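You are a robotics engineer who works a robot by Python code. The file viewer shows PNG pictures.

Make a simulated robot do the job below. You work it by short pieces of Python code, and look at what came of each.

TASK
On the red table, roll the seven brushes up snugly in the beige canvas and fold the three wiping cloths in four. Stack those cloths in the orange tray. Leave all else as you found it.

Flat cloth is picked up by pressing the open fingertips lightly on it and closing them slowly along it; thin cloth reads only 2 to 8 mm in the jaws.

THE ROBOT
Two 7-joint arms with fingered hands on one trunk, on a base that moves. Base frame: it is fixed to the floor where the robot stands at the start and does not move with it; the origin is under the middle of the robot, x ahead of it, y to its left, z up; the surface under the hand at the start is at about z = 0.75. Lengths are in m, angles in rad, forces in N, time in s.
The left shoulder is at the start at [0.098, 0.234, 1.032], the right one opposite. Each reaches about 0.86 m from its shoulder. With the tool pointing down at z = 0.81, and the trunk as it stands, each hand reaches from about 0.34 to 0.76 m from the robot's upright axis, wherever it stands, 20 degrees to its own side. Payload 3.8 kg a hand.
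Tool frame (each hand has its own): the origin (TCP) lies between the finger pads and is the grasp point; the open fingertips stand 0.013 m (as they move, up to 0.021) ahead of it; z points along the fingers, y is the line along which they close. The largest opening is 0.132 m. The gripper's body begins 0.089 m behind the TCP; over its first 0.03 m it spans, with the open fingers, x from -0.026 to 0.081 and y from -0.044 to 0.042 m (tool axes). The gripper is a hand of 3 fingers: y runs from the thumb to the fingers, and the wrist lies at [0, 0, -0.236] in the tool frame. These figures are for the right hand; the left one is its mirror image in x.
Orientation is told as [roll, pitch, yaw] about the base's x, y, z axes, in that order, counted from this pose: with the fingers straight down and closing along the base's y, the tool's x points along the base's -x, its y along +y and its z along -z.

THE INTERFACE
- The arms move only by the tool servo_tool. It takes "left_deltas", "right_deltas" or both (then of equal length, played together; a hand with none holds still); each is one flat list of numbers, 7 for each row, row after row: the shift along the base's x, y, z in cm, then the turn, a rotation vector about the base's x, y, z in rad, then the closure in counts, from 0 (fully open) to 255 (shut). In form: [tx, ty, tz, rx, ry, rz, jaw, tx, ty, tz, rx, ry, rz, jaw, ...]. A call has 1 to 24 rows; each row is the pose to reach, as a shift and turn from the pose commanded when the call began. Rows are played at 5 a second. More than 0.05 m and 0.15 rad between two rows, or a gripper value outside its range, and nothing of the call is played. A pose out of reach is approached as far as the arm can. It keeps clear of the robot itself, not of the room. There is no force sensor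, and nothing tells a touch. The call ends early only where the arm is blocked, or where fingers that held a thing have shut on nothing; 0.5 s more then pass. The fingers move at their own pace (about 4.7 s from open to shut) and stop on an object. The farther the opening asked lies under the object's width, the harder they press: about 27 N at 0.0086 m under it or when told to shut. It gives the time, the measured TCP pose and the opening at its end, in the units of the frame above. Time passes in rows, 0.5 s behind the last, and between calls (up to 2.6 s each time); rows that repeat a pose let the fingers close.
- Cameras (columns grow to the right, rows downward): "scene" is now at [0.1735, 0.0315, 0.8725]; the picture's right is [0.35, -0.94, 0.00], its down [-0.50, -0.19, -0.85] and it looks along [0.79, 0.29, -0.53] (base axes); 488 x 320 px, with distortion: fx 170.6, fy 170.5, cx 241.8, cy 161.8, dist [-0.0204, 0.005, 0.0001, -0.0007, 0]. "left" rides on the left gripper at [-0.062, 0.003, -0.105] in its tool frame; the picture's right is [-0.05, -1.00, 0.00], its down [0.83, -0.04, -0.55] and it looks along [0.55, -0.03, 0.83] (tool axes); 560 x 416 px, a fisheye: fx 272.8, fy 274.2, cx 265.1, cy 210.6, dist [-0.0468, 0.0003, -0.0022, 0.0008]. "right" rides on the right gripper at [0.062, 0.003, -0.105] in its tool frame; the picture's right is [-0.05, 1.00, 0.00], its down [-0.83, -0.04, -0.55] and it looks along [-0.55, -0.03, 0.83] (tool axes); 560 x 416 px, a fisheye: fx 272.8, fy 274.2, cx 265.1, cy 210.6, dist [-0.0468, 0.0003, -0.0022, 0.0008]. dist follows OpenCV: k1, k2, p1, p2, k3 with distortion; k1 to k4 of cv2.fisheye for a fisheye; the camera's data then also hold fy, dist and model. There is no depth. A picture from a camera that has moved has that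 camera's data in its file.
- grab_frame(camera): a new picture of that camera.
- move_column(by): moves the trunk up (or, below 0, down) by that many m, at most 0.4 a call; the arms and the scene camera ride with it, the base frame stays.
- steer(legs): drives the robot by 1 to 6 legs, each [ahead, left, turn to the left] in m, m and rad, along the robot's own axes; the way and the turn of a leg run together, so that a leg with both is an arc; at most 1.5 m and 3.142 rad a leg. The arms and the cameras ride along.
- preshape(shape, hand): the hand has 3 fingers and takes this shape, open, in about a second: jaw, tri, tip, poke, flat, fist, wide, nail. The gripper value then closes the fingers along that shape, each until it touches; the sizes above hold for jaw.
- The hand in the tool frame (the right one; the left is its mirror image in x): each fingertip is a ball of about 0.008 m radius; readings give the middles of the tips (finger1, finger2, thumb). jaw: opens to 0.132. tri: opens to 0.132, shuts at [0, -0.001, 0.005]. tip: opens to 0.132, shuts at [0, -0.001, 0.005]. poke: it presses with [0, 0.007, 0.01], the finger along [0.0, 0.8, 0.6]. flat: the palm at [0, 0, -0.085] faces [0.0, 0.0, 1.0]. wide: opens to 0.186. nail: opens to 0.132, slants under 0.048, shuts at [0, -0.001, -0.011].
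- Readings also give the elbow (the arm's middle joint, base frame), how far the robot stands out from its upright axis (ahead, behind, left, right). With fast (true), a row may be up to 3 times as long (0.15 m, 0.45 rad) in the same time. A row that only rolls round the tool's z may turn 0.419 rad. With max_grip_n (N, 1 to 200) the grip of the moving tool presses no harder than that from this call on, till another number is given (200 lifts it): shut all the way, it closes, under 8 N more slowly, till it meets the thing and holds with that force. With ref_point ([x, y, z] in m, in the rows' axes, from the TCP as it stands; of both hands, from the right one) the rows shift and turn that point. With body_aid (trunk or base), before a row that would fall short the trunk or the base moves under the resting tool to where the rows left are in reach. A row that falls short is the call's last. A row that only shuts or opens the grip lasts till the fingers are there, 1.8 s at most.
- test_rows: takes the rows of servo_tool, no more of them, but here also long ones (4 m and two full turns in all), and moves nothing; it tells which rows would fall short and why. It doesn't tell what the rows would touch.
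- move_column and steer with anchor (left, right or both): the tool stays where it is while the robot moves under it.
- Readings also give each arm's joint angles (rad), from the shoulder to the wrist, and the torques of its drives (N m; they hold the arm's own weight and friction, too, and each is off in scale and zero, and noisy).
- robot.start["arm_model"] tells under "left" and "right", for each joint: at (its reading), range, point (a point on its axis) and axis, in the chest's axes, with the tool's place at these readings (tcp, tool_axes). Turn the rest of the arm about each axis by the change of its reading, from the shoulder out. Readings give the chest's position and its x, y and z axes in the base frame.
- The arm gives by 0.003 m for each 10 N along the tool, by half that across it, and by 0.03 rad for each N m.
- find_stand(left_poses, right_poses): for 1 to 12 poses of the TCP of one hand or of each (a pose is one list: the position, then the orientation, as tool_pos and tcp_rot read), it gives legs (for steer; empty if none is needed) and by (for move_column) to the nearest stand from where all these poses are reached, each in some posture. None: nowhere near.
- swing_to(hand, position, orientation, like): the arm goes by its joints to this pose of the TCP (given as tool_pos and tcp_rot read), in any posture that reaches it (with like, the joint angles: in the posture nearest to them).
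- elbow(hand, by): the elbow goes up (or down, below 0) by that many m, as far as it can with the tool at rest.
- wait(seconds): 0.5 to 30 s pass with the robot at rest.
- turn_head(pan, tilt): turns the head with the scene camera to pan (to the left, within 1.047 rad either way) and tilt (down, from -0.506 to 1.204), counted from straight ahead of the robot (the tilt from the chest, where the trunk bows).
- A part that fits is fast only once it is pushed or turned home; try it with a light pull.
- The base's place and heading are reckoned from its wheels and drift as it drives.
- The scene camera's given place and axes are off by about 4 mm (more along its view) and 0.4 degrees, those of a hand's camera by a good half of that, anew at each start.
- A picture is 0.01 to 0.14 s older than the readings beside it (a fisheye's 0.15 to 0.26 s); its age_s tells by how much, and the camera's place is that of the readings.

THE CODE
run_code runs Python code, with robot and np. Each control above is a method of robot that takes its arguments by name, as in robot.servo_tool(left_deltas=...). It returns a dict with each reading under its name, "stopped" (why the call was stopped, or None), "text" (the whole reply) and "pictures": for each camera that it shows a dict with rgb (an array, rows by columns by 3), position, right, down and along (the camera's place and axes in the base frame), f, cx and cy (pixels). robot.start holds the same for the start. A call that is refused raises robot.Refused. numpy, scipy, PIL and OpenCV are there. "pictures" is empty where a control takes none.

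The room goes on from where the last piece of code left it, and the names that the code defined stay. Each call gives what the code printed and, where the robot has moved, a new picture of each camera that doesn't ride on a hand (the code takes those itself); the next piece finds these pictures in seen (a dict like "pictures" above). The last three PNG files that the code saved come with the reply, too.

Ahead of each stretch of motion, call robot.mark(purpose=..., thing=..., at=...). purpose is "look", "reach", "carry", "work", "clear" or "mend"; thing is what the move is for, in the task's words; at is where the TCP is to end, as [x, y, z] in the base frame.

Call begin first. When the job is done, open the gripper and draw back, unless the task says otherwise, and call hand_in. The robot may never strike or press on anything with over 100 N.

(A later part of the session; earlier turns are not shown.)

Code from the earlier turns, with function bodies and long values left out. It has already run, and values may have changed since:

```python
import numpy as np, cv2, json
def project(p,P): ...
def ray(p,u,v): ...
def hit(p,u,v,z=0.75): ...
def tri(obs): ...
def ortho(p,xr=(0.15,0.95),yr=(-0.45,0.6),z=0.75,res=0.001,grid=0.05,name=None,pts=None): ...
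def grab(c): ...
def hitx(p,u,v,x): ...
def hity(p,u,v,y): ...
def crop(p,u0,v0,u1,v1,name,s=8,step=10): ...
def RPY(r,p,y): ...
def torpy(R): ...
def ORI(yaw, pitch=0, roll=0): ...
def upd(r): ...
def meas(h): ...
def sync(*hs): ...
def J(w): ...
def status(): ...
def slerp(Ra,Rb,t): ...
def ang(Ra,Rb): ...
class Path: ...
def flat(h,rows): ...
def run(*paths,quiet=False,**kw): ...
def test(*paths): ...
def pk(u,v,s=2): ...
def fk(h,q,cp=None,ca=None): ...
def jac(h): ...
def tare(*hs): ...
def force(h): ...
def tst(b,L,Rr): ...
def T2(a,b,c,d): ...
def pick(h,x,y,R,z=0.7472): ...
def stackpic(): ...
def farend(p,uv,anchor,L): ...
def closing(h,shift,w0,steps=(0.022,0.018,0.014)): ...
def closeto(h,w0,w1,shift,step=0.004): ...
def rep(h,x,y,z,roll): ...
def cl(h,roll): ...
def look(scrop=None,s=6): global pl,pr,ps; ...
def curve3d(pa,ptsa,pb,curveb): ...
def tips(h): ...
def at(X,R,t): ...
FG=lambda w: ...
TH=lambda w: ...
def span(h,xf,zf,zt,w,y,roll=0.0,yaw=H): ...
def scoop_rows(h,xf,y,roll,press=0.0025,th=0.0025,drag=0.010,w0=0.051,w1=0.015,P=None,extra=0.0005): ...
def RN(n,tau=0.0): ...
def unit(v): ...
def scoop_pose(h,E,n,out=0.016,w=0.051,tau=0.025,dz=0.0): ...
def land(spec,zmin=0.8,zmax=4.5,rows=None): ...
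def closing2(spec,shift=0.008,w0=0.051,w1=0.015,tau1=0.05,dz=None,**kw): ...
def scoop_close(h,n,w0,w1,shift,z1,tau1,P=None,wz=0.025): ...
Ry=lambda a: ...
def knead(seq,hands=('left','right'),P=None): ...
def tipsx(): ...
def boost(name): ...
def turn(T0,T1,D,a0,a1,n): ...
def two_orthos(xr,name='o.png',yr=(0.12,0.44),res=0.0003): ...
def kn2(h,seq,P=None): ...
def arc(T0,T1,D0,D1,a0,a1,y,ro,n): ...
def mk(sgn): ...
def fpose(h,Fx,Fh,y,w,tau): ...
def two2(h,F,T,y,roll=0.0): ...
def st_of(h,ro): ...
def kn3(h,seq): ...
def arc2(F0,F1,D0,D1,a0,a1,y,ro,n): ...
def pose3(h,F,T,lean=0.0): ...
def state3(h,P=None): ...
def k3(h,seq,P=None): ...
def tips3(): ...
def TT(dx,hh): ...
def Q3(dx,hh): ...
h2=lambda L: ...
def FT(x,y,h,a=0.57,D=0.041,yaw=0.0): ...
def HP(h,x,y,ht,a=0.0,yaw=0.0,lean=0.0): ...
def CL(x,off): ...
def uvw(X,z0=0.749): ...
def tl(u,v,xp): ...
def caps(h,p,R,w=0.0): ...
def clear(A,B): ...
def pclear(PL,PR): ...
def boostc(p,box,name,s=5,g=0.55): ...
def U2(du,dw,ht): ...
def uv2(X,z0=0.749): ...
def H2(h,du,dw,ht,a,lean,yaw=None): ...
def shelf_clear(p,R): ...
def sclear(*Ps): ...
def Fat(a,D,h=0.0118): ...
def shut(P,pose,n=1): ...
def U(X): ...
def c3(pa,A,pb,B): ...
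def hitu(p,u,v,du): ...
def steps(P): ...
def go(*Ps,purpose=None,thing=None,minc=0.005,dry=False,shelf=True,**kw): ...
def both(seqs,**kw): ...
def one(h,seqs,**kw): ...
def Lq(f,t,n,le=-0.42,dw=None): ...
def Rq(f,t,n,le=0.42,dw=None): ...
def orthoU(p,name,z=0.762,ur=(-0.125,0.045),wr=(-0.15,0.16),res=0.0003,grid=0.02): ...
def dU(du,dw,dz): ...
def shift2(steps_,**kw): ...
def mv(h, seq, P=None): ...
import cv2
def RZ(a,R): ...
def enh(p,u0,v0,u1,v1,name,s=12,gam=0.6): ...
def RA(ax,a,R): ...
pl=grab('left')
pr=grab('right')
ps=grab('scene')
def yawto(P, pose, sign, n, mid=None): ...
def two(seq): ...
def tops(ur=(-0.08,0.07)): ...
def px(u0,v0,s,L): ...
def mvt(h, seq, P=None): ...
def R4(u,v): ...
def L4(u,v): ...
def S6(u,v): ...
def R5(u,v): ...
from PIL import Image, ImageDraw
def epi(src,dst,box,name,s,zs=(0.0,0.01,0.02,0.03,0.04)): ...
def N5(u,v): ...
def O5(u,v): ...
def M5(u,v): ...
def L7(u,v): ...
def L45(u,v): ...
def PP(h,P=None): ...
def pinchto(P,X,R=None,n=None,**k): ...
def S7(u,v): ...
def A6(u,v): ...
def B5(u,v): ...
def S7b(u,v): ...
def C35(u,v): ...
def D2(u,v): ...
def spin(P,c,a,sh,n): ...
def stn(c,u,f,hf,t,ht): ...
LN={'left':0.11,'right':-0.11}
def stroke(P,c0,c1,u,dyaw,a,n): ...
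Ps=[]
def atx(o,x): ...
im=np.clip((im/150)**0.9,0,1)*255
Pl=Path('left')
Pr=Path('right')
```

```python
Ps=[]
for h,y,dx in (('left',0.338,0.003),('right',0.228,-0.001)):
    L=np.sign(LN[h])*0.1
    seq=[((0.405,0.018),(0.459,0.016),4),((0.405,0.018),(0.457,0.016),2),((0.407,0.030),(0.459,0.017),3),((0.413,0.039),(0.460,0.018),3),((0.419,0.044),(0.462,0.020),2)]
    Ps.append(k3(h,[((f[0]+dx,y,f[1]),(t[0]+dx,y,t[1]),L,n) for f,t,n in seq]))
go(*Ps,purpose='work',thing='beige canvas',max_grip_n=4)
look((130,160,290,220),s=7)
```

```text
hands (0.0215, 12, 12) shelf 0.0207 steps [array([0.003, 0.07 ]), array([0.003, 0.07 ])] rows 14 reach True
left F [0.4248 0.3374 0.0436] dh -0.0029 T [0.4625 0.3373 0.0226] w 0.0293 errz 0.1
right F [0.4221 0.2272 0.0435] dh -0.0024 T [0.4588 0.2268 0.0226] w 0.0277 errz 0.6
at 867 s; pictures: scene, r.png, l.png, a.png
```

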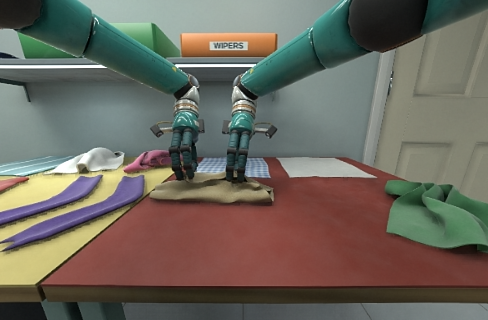

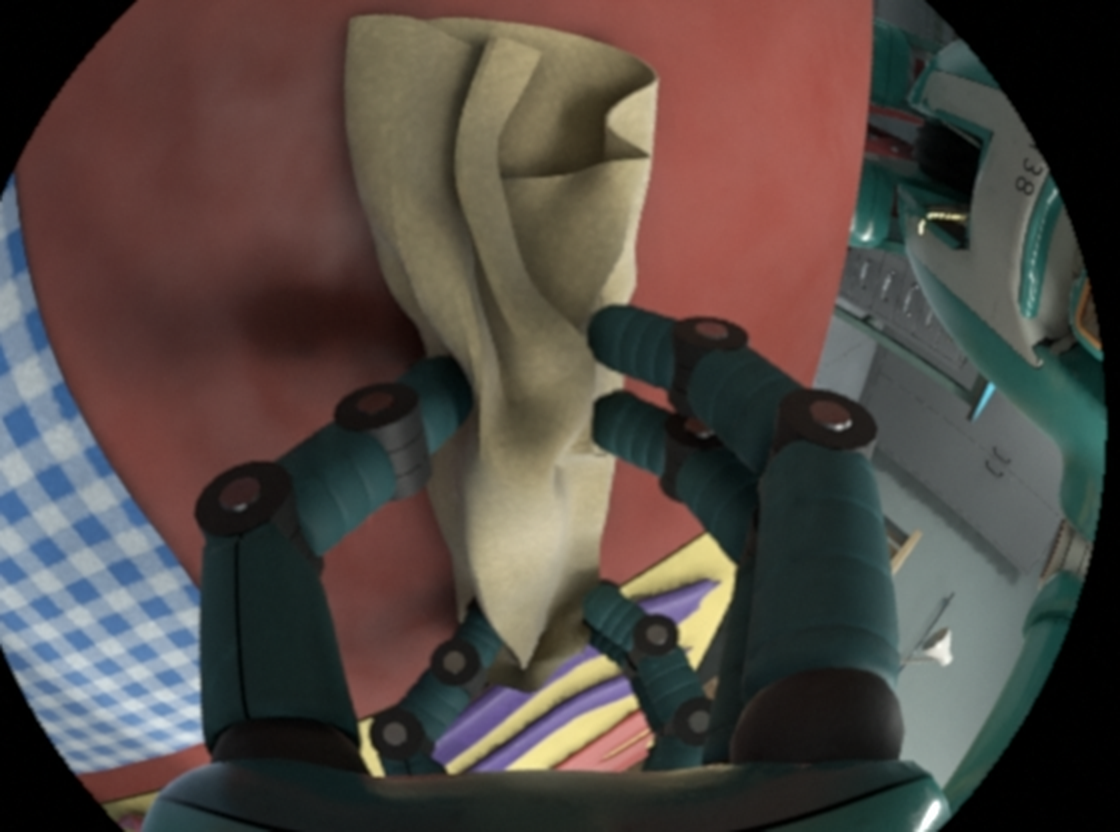

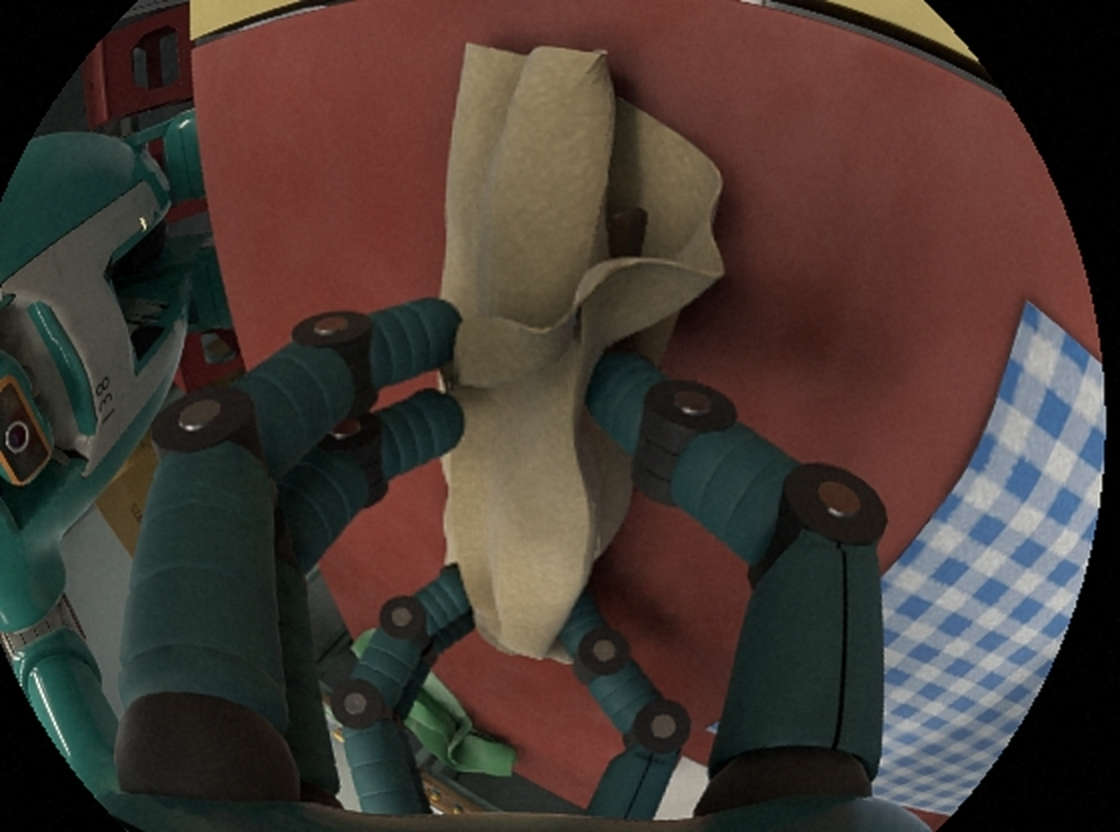

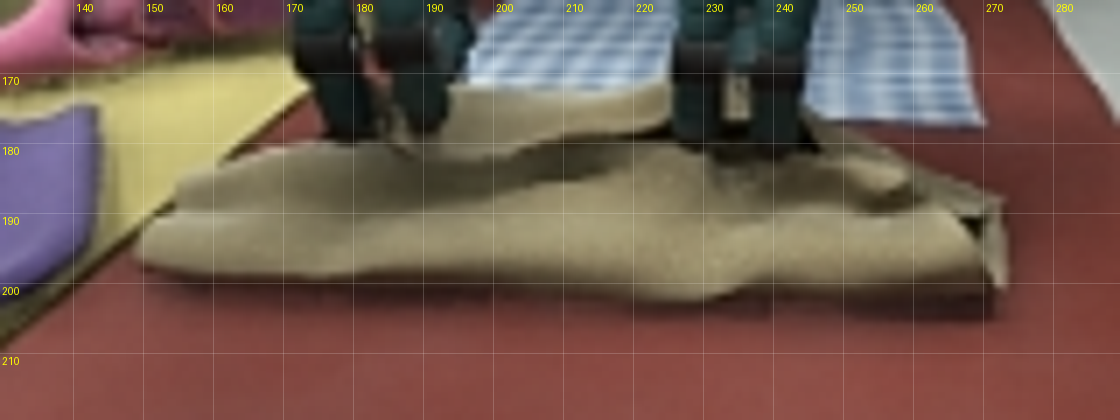

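```python
Ps=[]
for h,y,dx,dy in (('left',0.338,0.003,0.010),('right',0.228,-0.001,0.006)):
    L=np.sign(LN[h])*0.1
    seq=[((0.420,0.0425),(0.463,0.019),0,1),((0.412,0.037),(0.463,0.018),0.3,3),((0.406,0.028),(0.463,0.018),0.7,3),((0.404,0.017),(0.463,0.019),1,3),((0.403,0.012),(0.463,0.020),1,2)]
    Ps.append(k3(h,[((f[0]+dx,y+dy*k,f[1]),(t[0]+dx,y+dy*k*0.3,t[1]),L,n) for f,t,k,n in seq]))
go(*Ps,purpose='mend',thing='beige canvas',max_grip_n=2.5)
look((130,160,290,220),s=7)
```

```text
hands (0.0228, 12, 12) shelf 0.0211 steps [array([0.002, 0.071]), array([0.002, 0.07 ])] rows 12 reach True
left F [0.4049 0.3476 0.0156] dh -0.0023 T [0.4643 0.3405 0.0232] w 0.0427 errz 3.1
right F [0.4025 0.2342 0.0181] dh -0.0011 T [0.4627 0.2293 0.0248] w 0.0436 errz 4.8
at 870 s; pictures: scene, r.png, l.png, a.png
```

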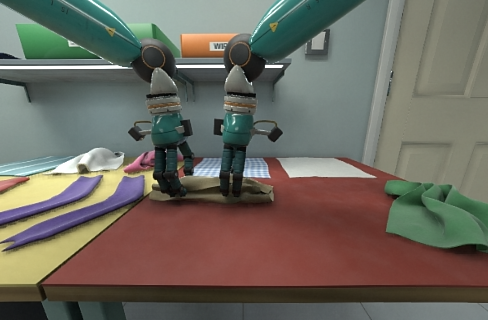

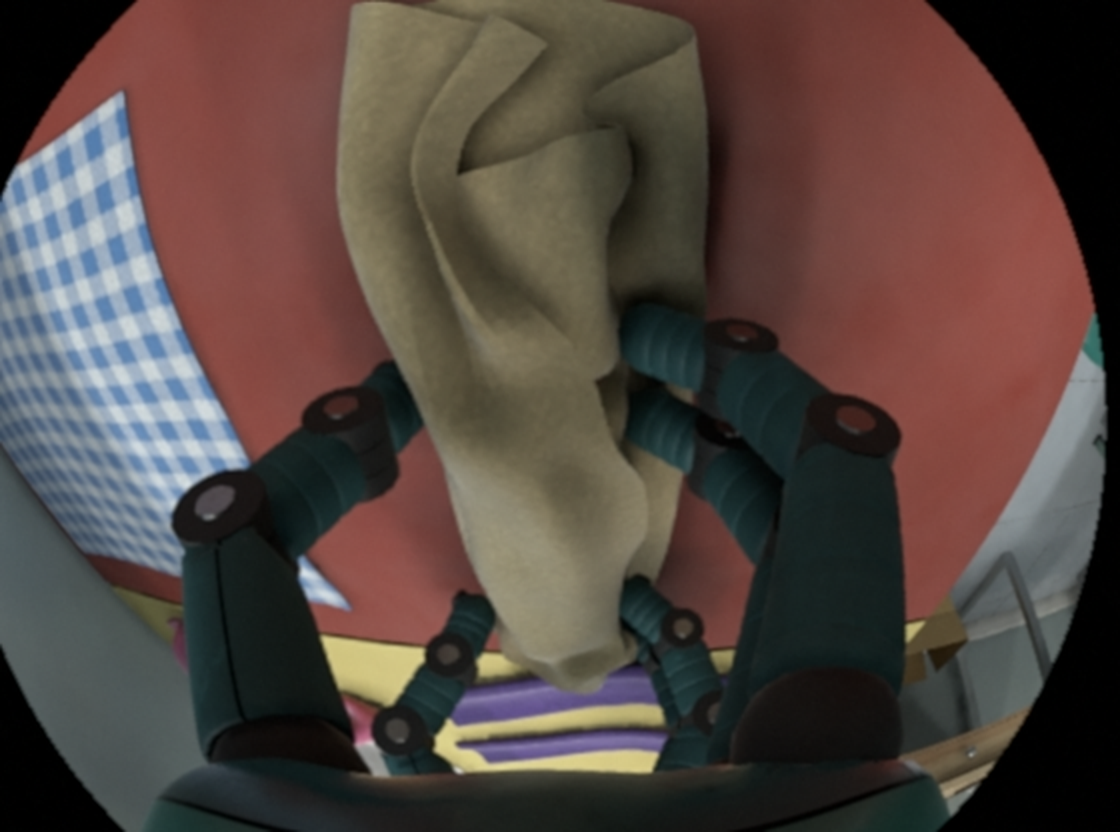

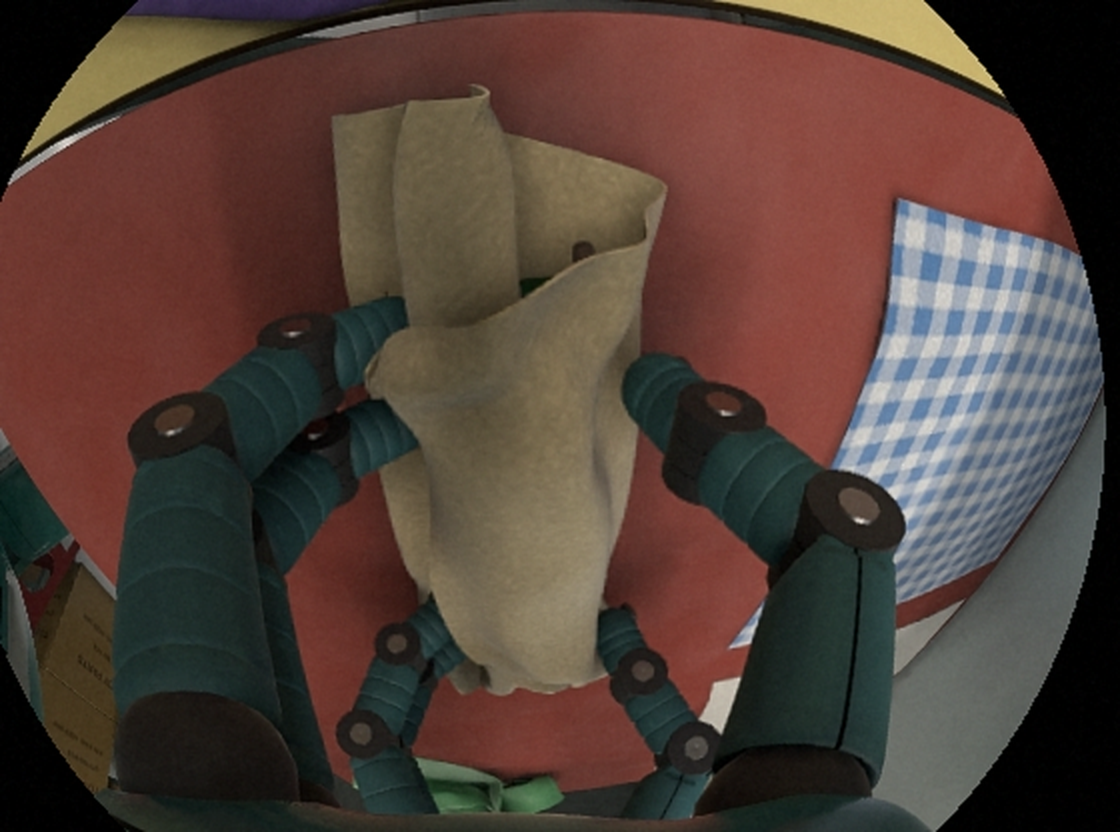

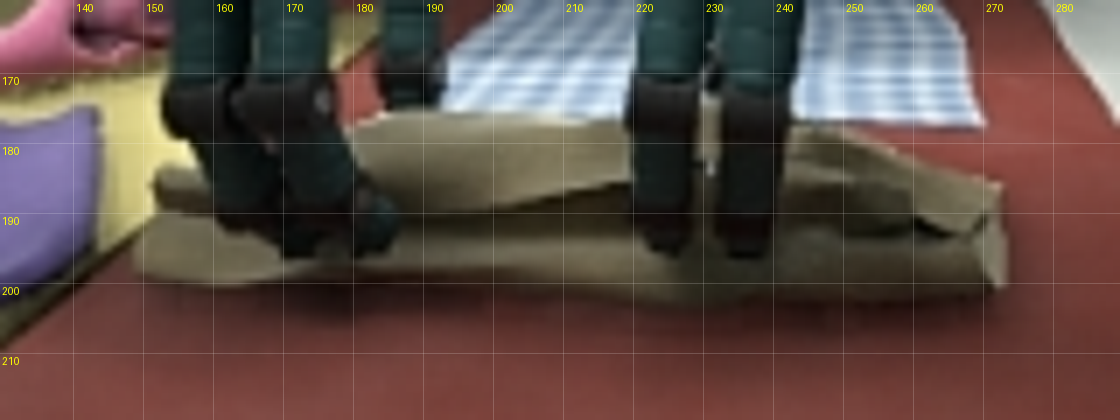

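```python
Ps=[]
for h,y,dx in (('left',0.343,0.003),('right',0.232,0.0)):
    L=np.sign(LN[h])*0.1
    seq=[((0.404,0.0175),(0.461,0.019),1),((0.407,0.019),(0.458,0.018),2),((0.407,0.019),(0.456,0.018),2),((0.409,0.030),(0.458,0.017),4),((0.416,0.039),(0.461,0.017),3),((0.424,0.043),(0.466,0.019),3)]
    Ps.append(k3(h,[((f[0]+dx,y,f[1]),(t[0]+dx,y,t[1]),L,n) for f,t,n in seq]))
go(*Ps,purpose='mend',thing='beige canvas',max_grip_n=6)
look((130,160,290,220),s=7)
```

```text
hands (0.0225, 12, 12) shelf 0.0208 steps [array([0.003, 0.158]), array([0.003, 0.128])] rows 15 reach True
NOT RUN
at 871 s; pictures: scene, r.png, l.png, a.png
```

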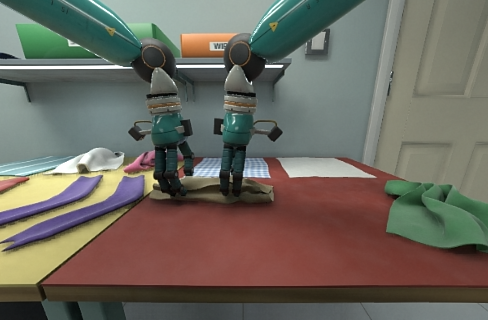

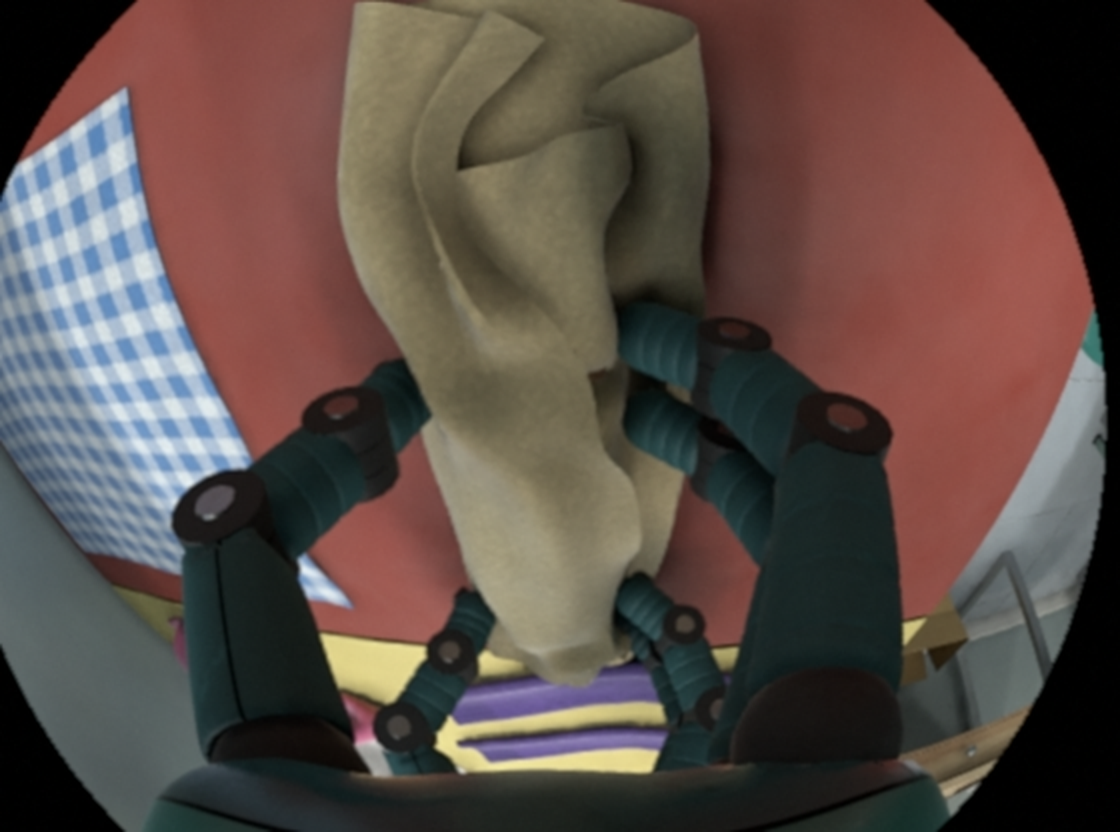

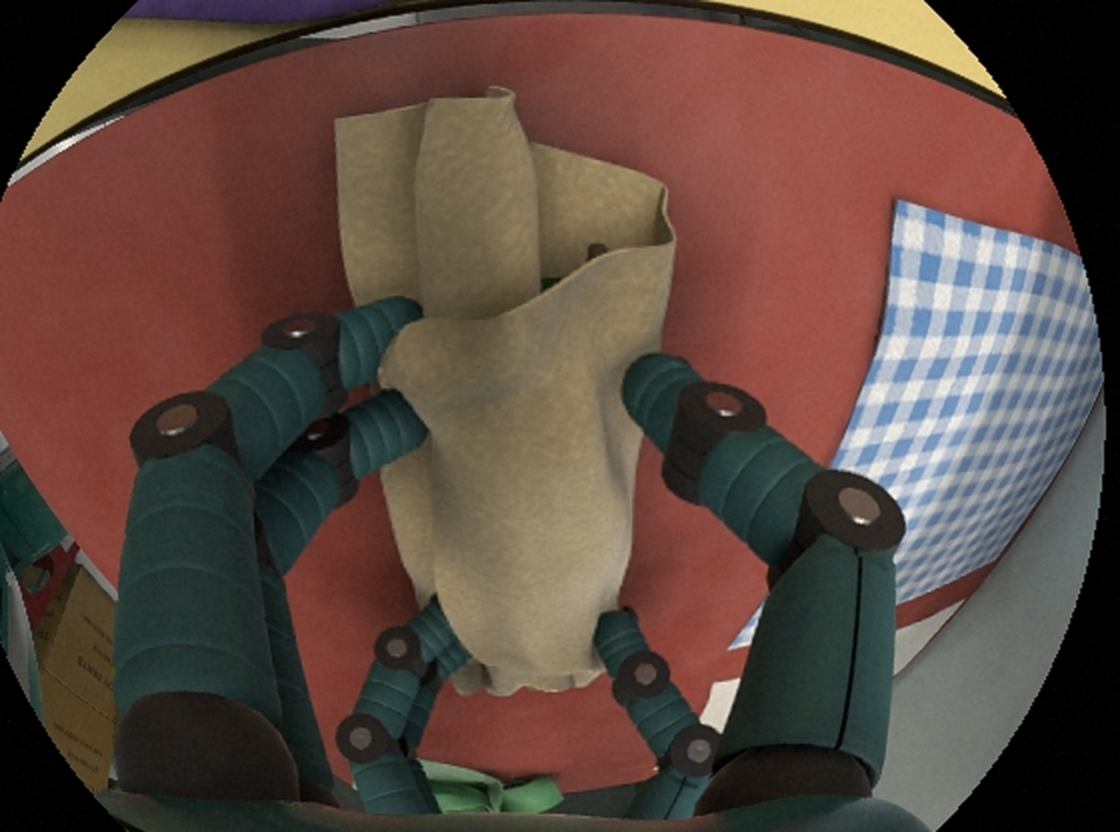

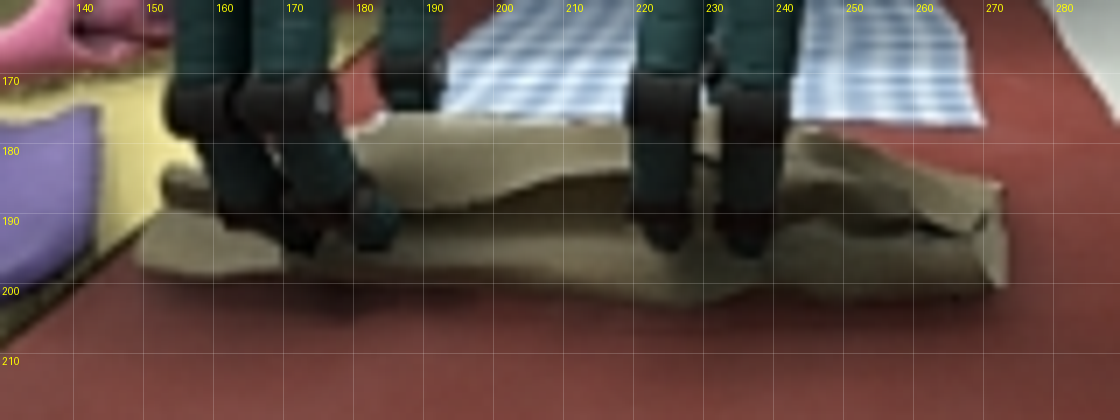

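```python
Pl=k3('left',[((0.398,0.348,0.021),(0.468,0.343,0.024),0.1,2),((0.386,0.352,0.030),(0.476,0.348,0.032),0.1,3),((0.388,0.385,0.046),(0.474,0.385,0.046),0.06,4),((0.396,0.395,0.036),(0.460,0.395,0.030),0.03,3),((0.400,0.395,0.022),(0.456,0.395,0.015),0.03,3)])
Pr=k3('right',[((0.396,0.233,0.021),(0.465,0.231,0.022),-0.1,2),((0.380,0.232,0.022),(0.467,0.232,0.020),-0.08,3),((0.372,0.232,0.0095),(0.468,0.232,0.018),-0.05,4)])
go(Pl,Pr,purpose='mend',thing='beige canvas')
look((130,160,290,220),s=7)
enh(pl,170,90,380,300,'l.png',s=5,gam=0.8)
```

```text
hands (0.0253, 12, 12) shelf 0.0848 steps [array([0.009, 0.052]), array([0.003, 0.065])] rows 15 reach True
left F [0.3988 0.3952 0.0226] dh 0.0 T [0.4539 0.3946 0.015 ] w 0.0394 errz -0.3
right F [0.3726 0.2304 0.0104] dh -0.0017 T [0.4681 0.2309 0.0182] w 0.0783 errz 0.5
at 875 s; pictures: scene, r.png, a.png, l.png
```

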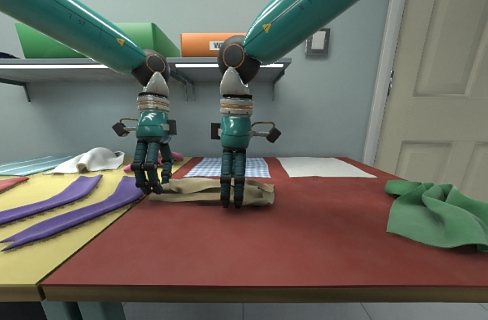

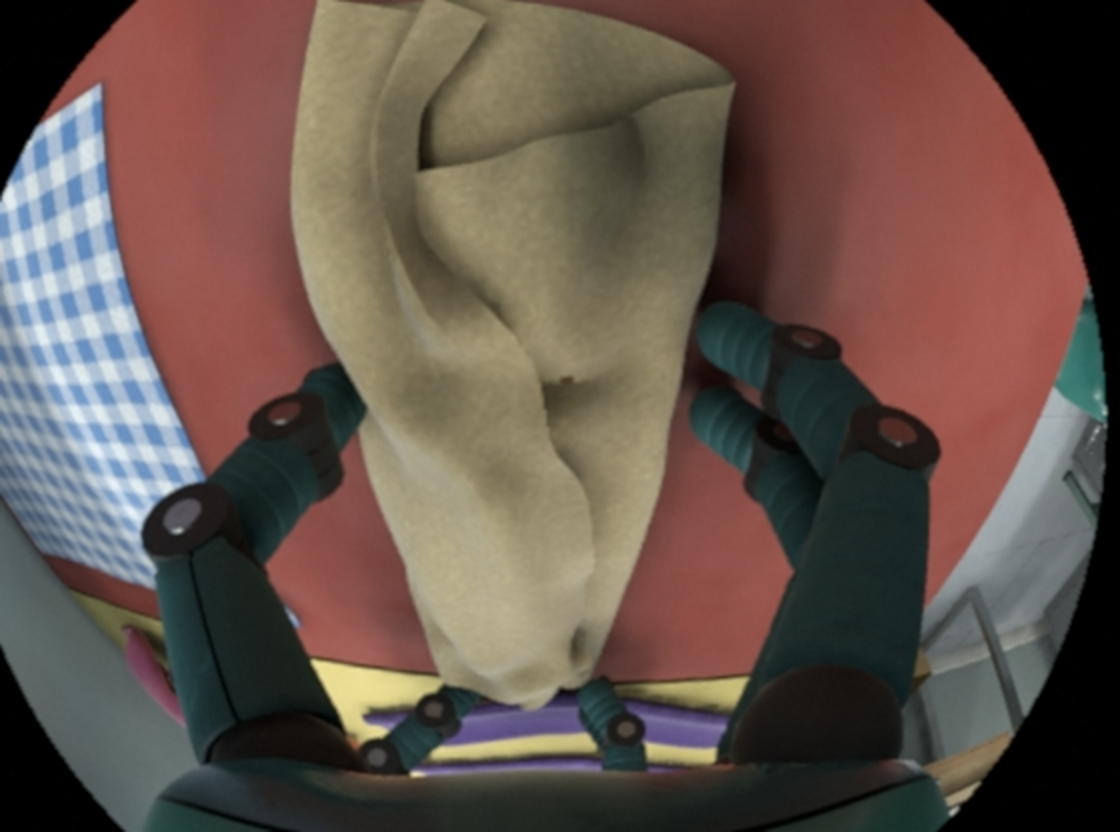

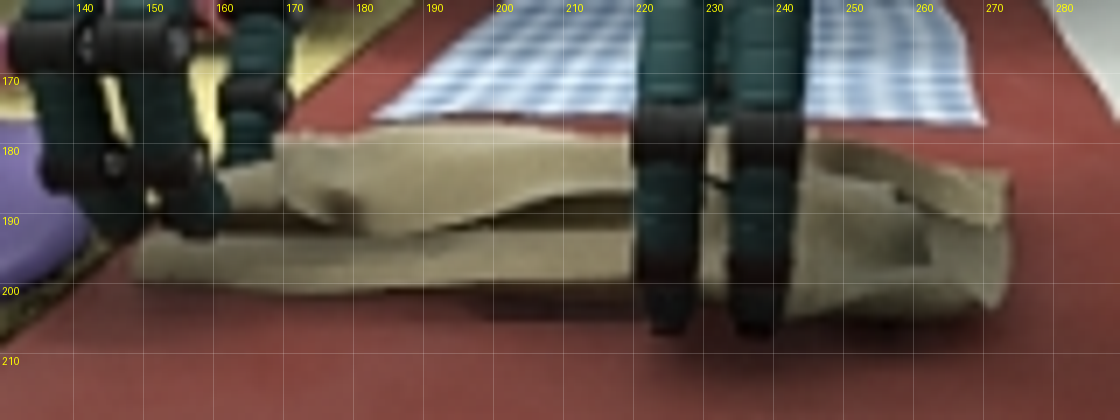

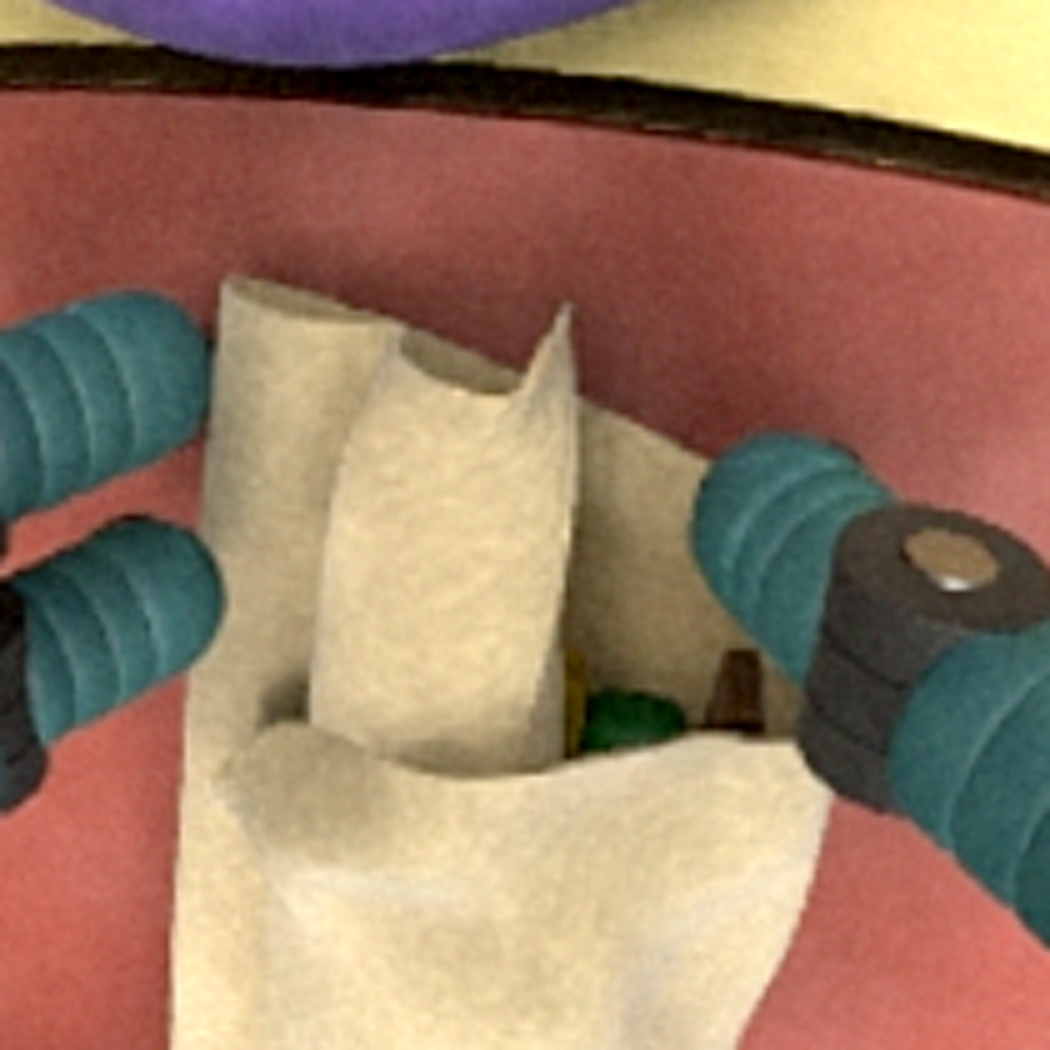

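```python
P=k3('left',[((0.402,0.395,0.0195),(0.448,0.395,0.016),0.03,2),((0.410,0.395,0.0185),(0.441,0.395,0.0165),0.03,3),((0.414,0.395,0.018),(0.437,0.395,0.0165),0.03,2)]); P.hold(3,255)
go(P,purpose='mend',thing='beige canvas',max_grip_n=20)
P=mv('left',[(0.002,0.0,0.018,2)])
go(P,purpose='mend',thing='beige canvas')
look((130,160,290,220),s=7)
enh(pl,170,90,380,300,'l.png',s=5,gam=0.8)
```

```text
hands (0.0639, 12, 12) shelf 0.0905 steps [array([0.002, 0.023])] rows 10 reach True
left F [0.4178 0.3942 0.0189] dh -0.0004 T [0.4288 0.3947 0.0205] w 0.005 errz -0.0
right F [0.3726 0.2303 0.0104] dh -0.0017 T [0.4681 0.231  0.0182] w 0.0783 errz 0.5
hands (0.0654, 12, 12) shelf 0.0853 steps [array([0.009, 0.   ])] rows 2 reach True
left F [0.4196 0.3941 0.037 ] dh -0.0004 T [0.4307 0.3946 0.0386] w 0.005 errz 0.1
right F [0.3726 0.2302 0.0104] dh -0.0017 T [0.4681 0.2309 0.0182] w 0.0783 errz 0.5
at 879 s; pictures: scene, r.png, a.png, l.png
```

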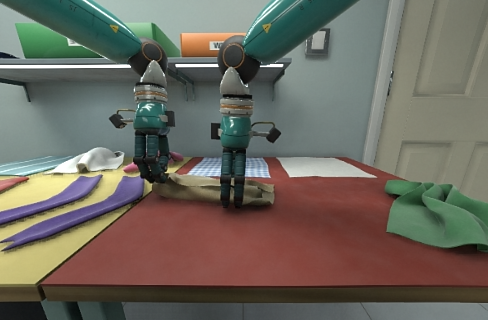

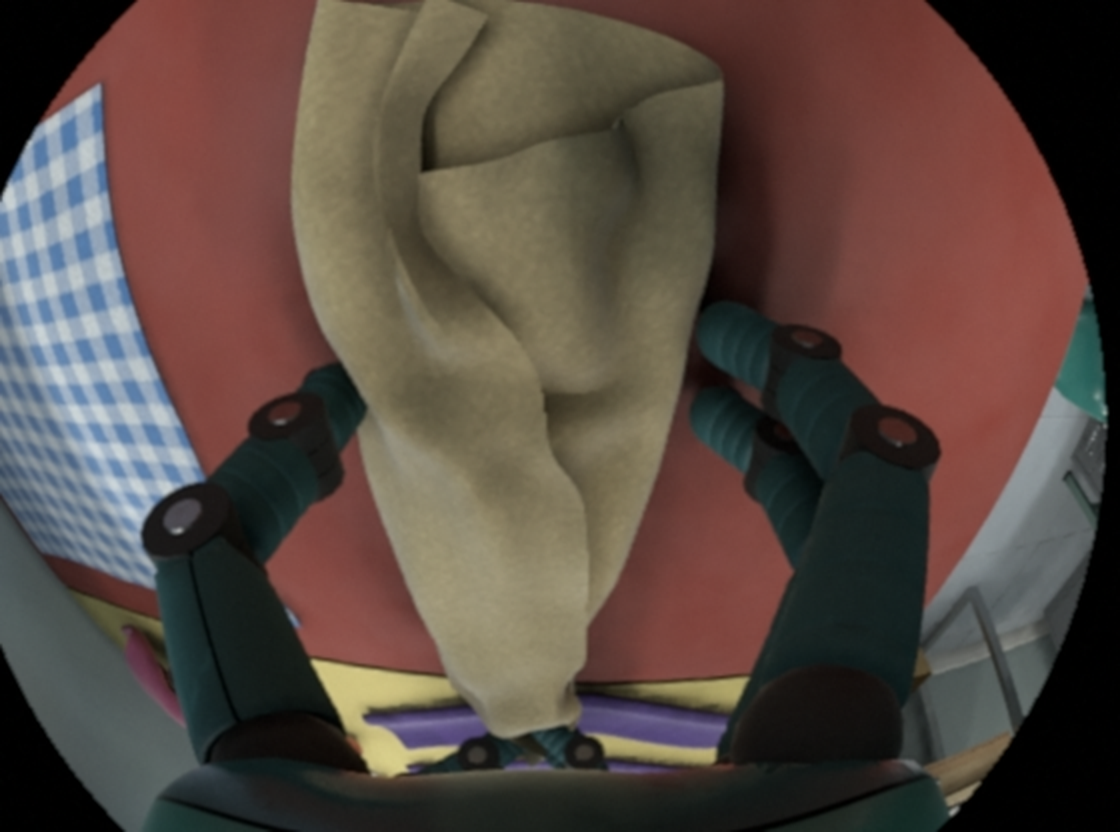

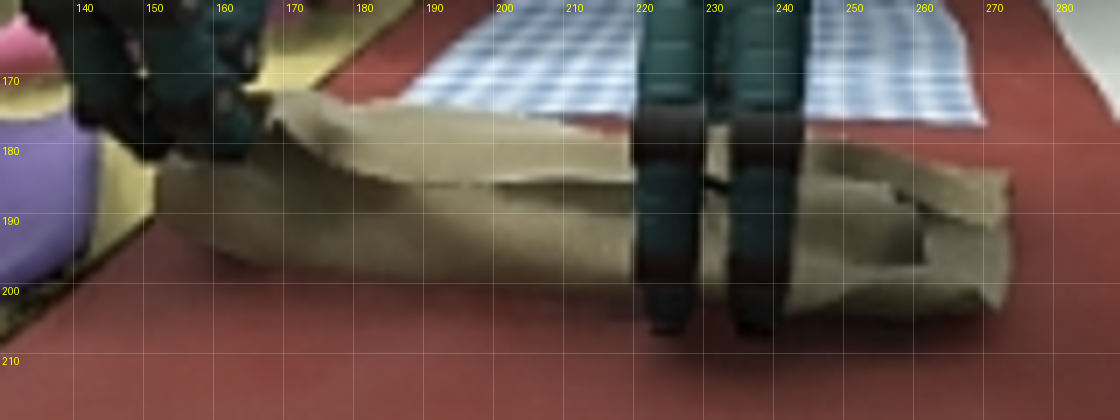

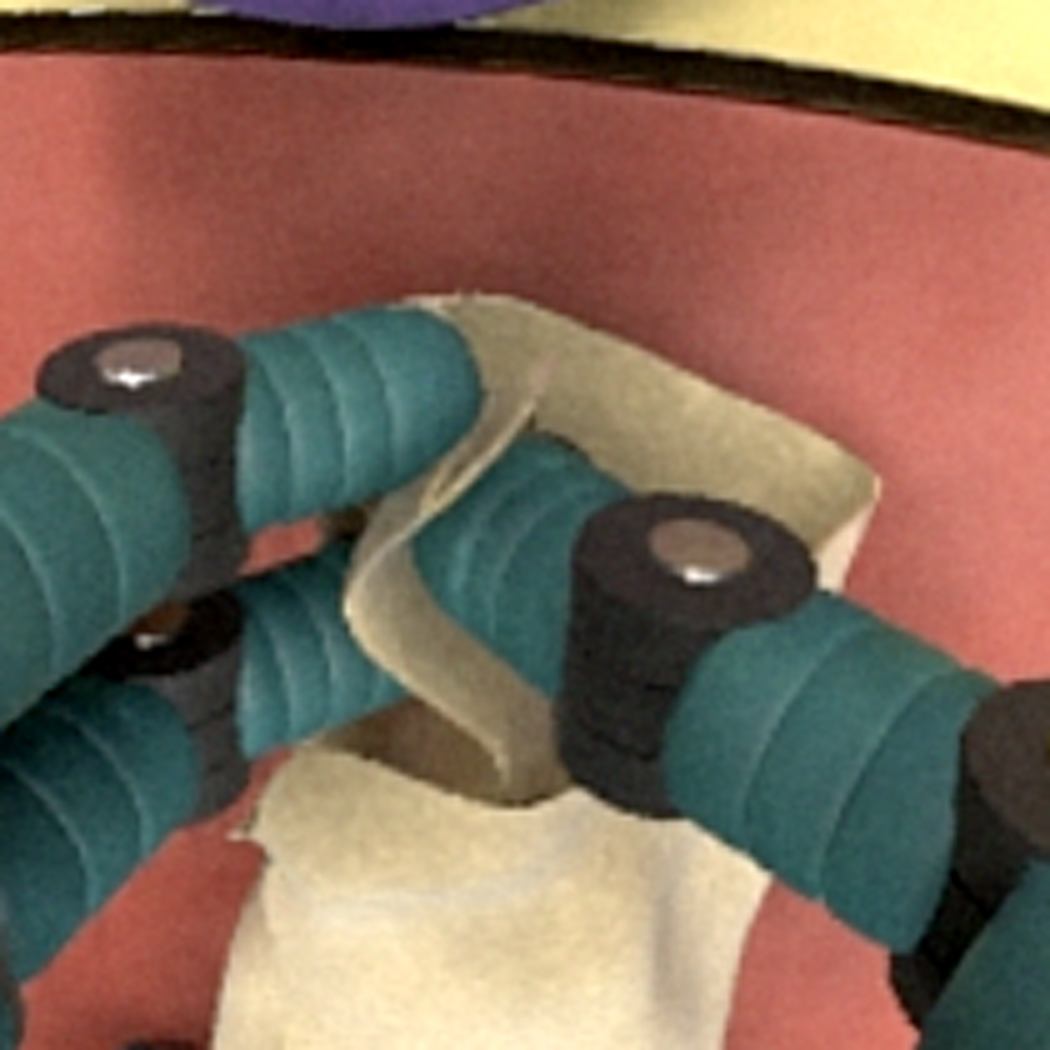

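```python
Pl=Path('left'); Rl0=Pl.R.copy()
for X,t,n in (((0.427,0.396,0.050),0.0,4),((0.433,0.397,0.058),0.03,4),((0.447,0.397,0.056),0.1,4),((0.458,0.396,0.046),0.17,4)): pinchto(Pl,X,RA([0,1,0],t,Rl0),n=n)
y=0.232
Pr=k3('right',[((0.390,y,0.0085),(0.466,y,0.017),-0.05,4),((0.404,y,0.0095),(0.462,y,0.016),-0.05,4),((0.410,y,0.022),(0.463,y,0.015),-0.05,4),((0.420,y,0.034),(0.467,y,0.014),-0.05,4)])
go(Pl,Pr,purpose='mend',thing='beige canvas',max_grip_n=10)
look((130,160,290,220),s=7)
```

```text
hands (0.0646, 12, 12) shelf 0.0173 steps [array([0.004, 0.018]), array([0.002, 0.07 ])] rows 16 reach True
left F [0.4498 0.3954 0.049 ] dh 0.0 T [0.4625 0.3953 0.0469] w 0.0011 errz 0.3
right F [0.422  0.2324 0.0374] dh -0.0023 T [0.4642 0.2326 0.0196] w 0.0335 errz 3.3
at 883 s; pictures: scene, r.png, l.png, a.png
```

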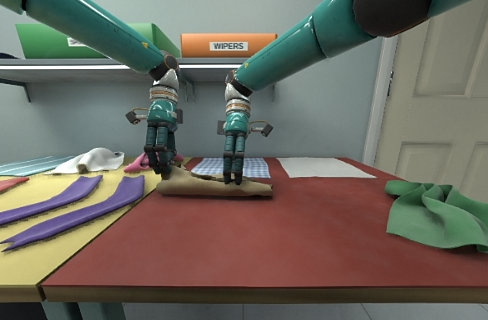

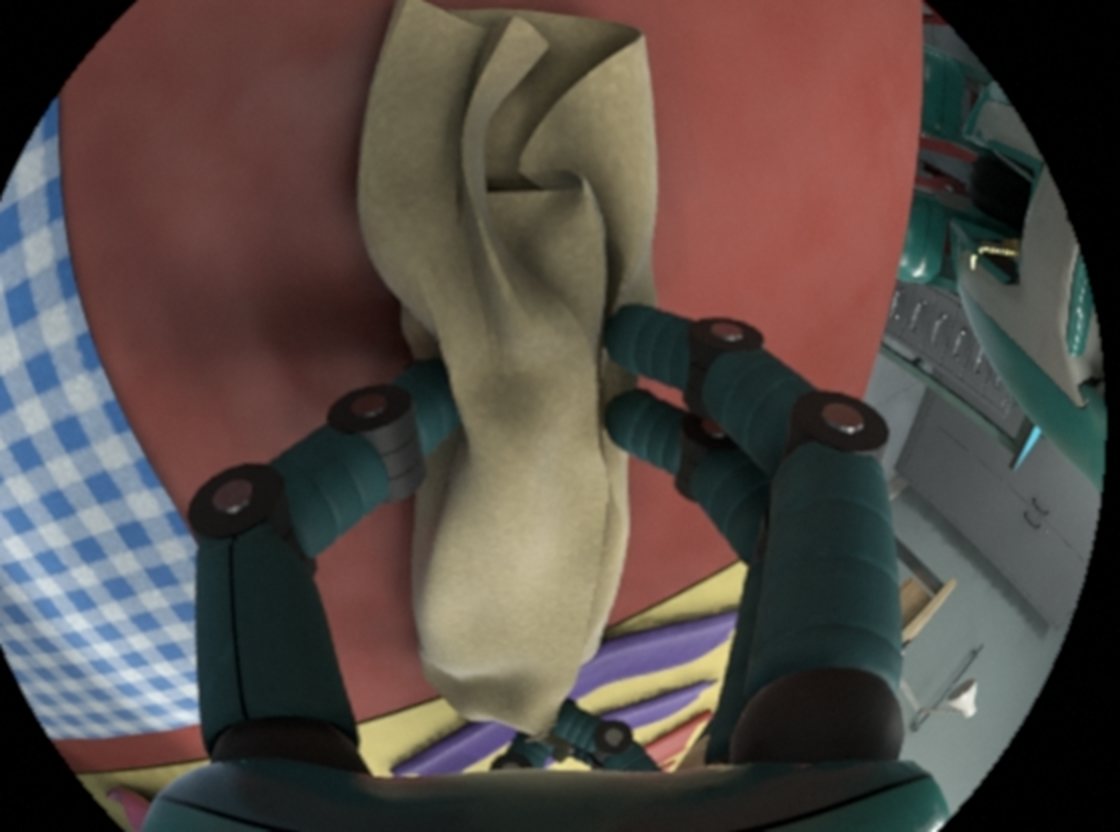

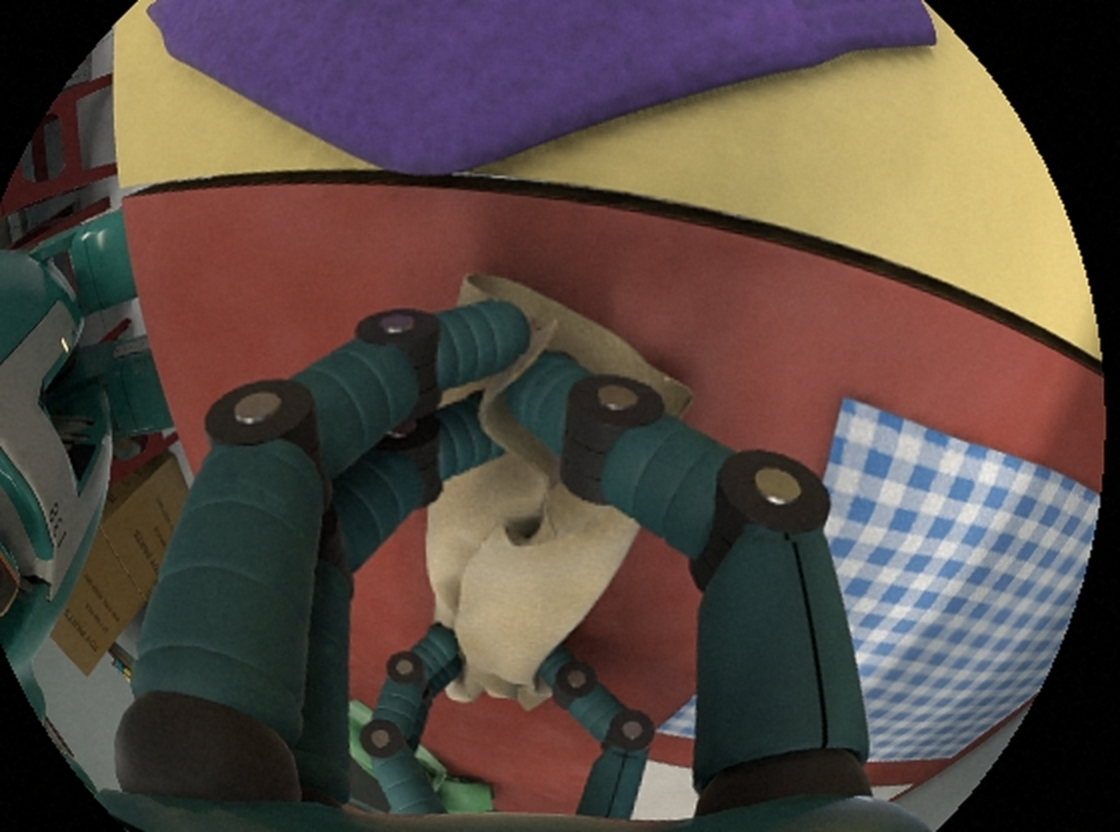

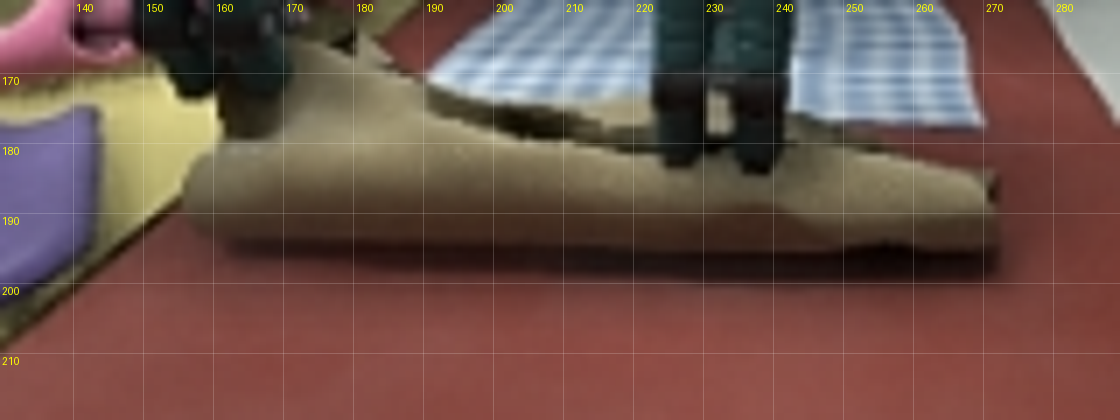

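```python
ortho(pr,xr=(0.38,0.51),yr=(0.11,0.42),z=0.772,res=0.0003,grid=0.02,name='r.png')
enh(pl,190,190,340,370,'l.png',s=6,gam=0.9)
im=ps['rgb'][160:205,145:280].astype(float); im=np.clip((im/170)**0.7,0,1)*255
Image.fromarray(cv2.resize(im.astype(np.uint8),None,fx=8,fy=8,interpolation=cv2.INTER_CUBIC)).save('a.png')
for u_,v_ in ((230,235),(400,240),(600,245),(800,250),(980,245)): print(hit(*S7b(u_,v_),0.754).round(3))
print(pl['position'],pr['position'])
```

```text
[0.426 0.387 0.754]
[0.423 0.333 0.754]
[0.42  0.271 0.754]
[0.416 0.211 0.754]
[0.42  0.156 0.754]
[0.4846 0.4612 0.8973] [0.4857 0.1625 0.8762]
at 883 s; pictures: r.png, l.png, a.png
```

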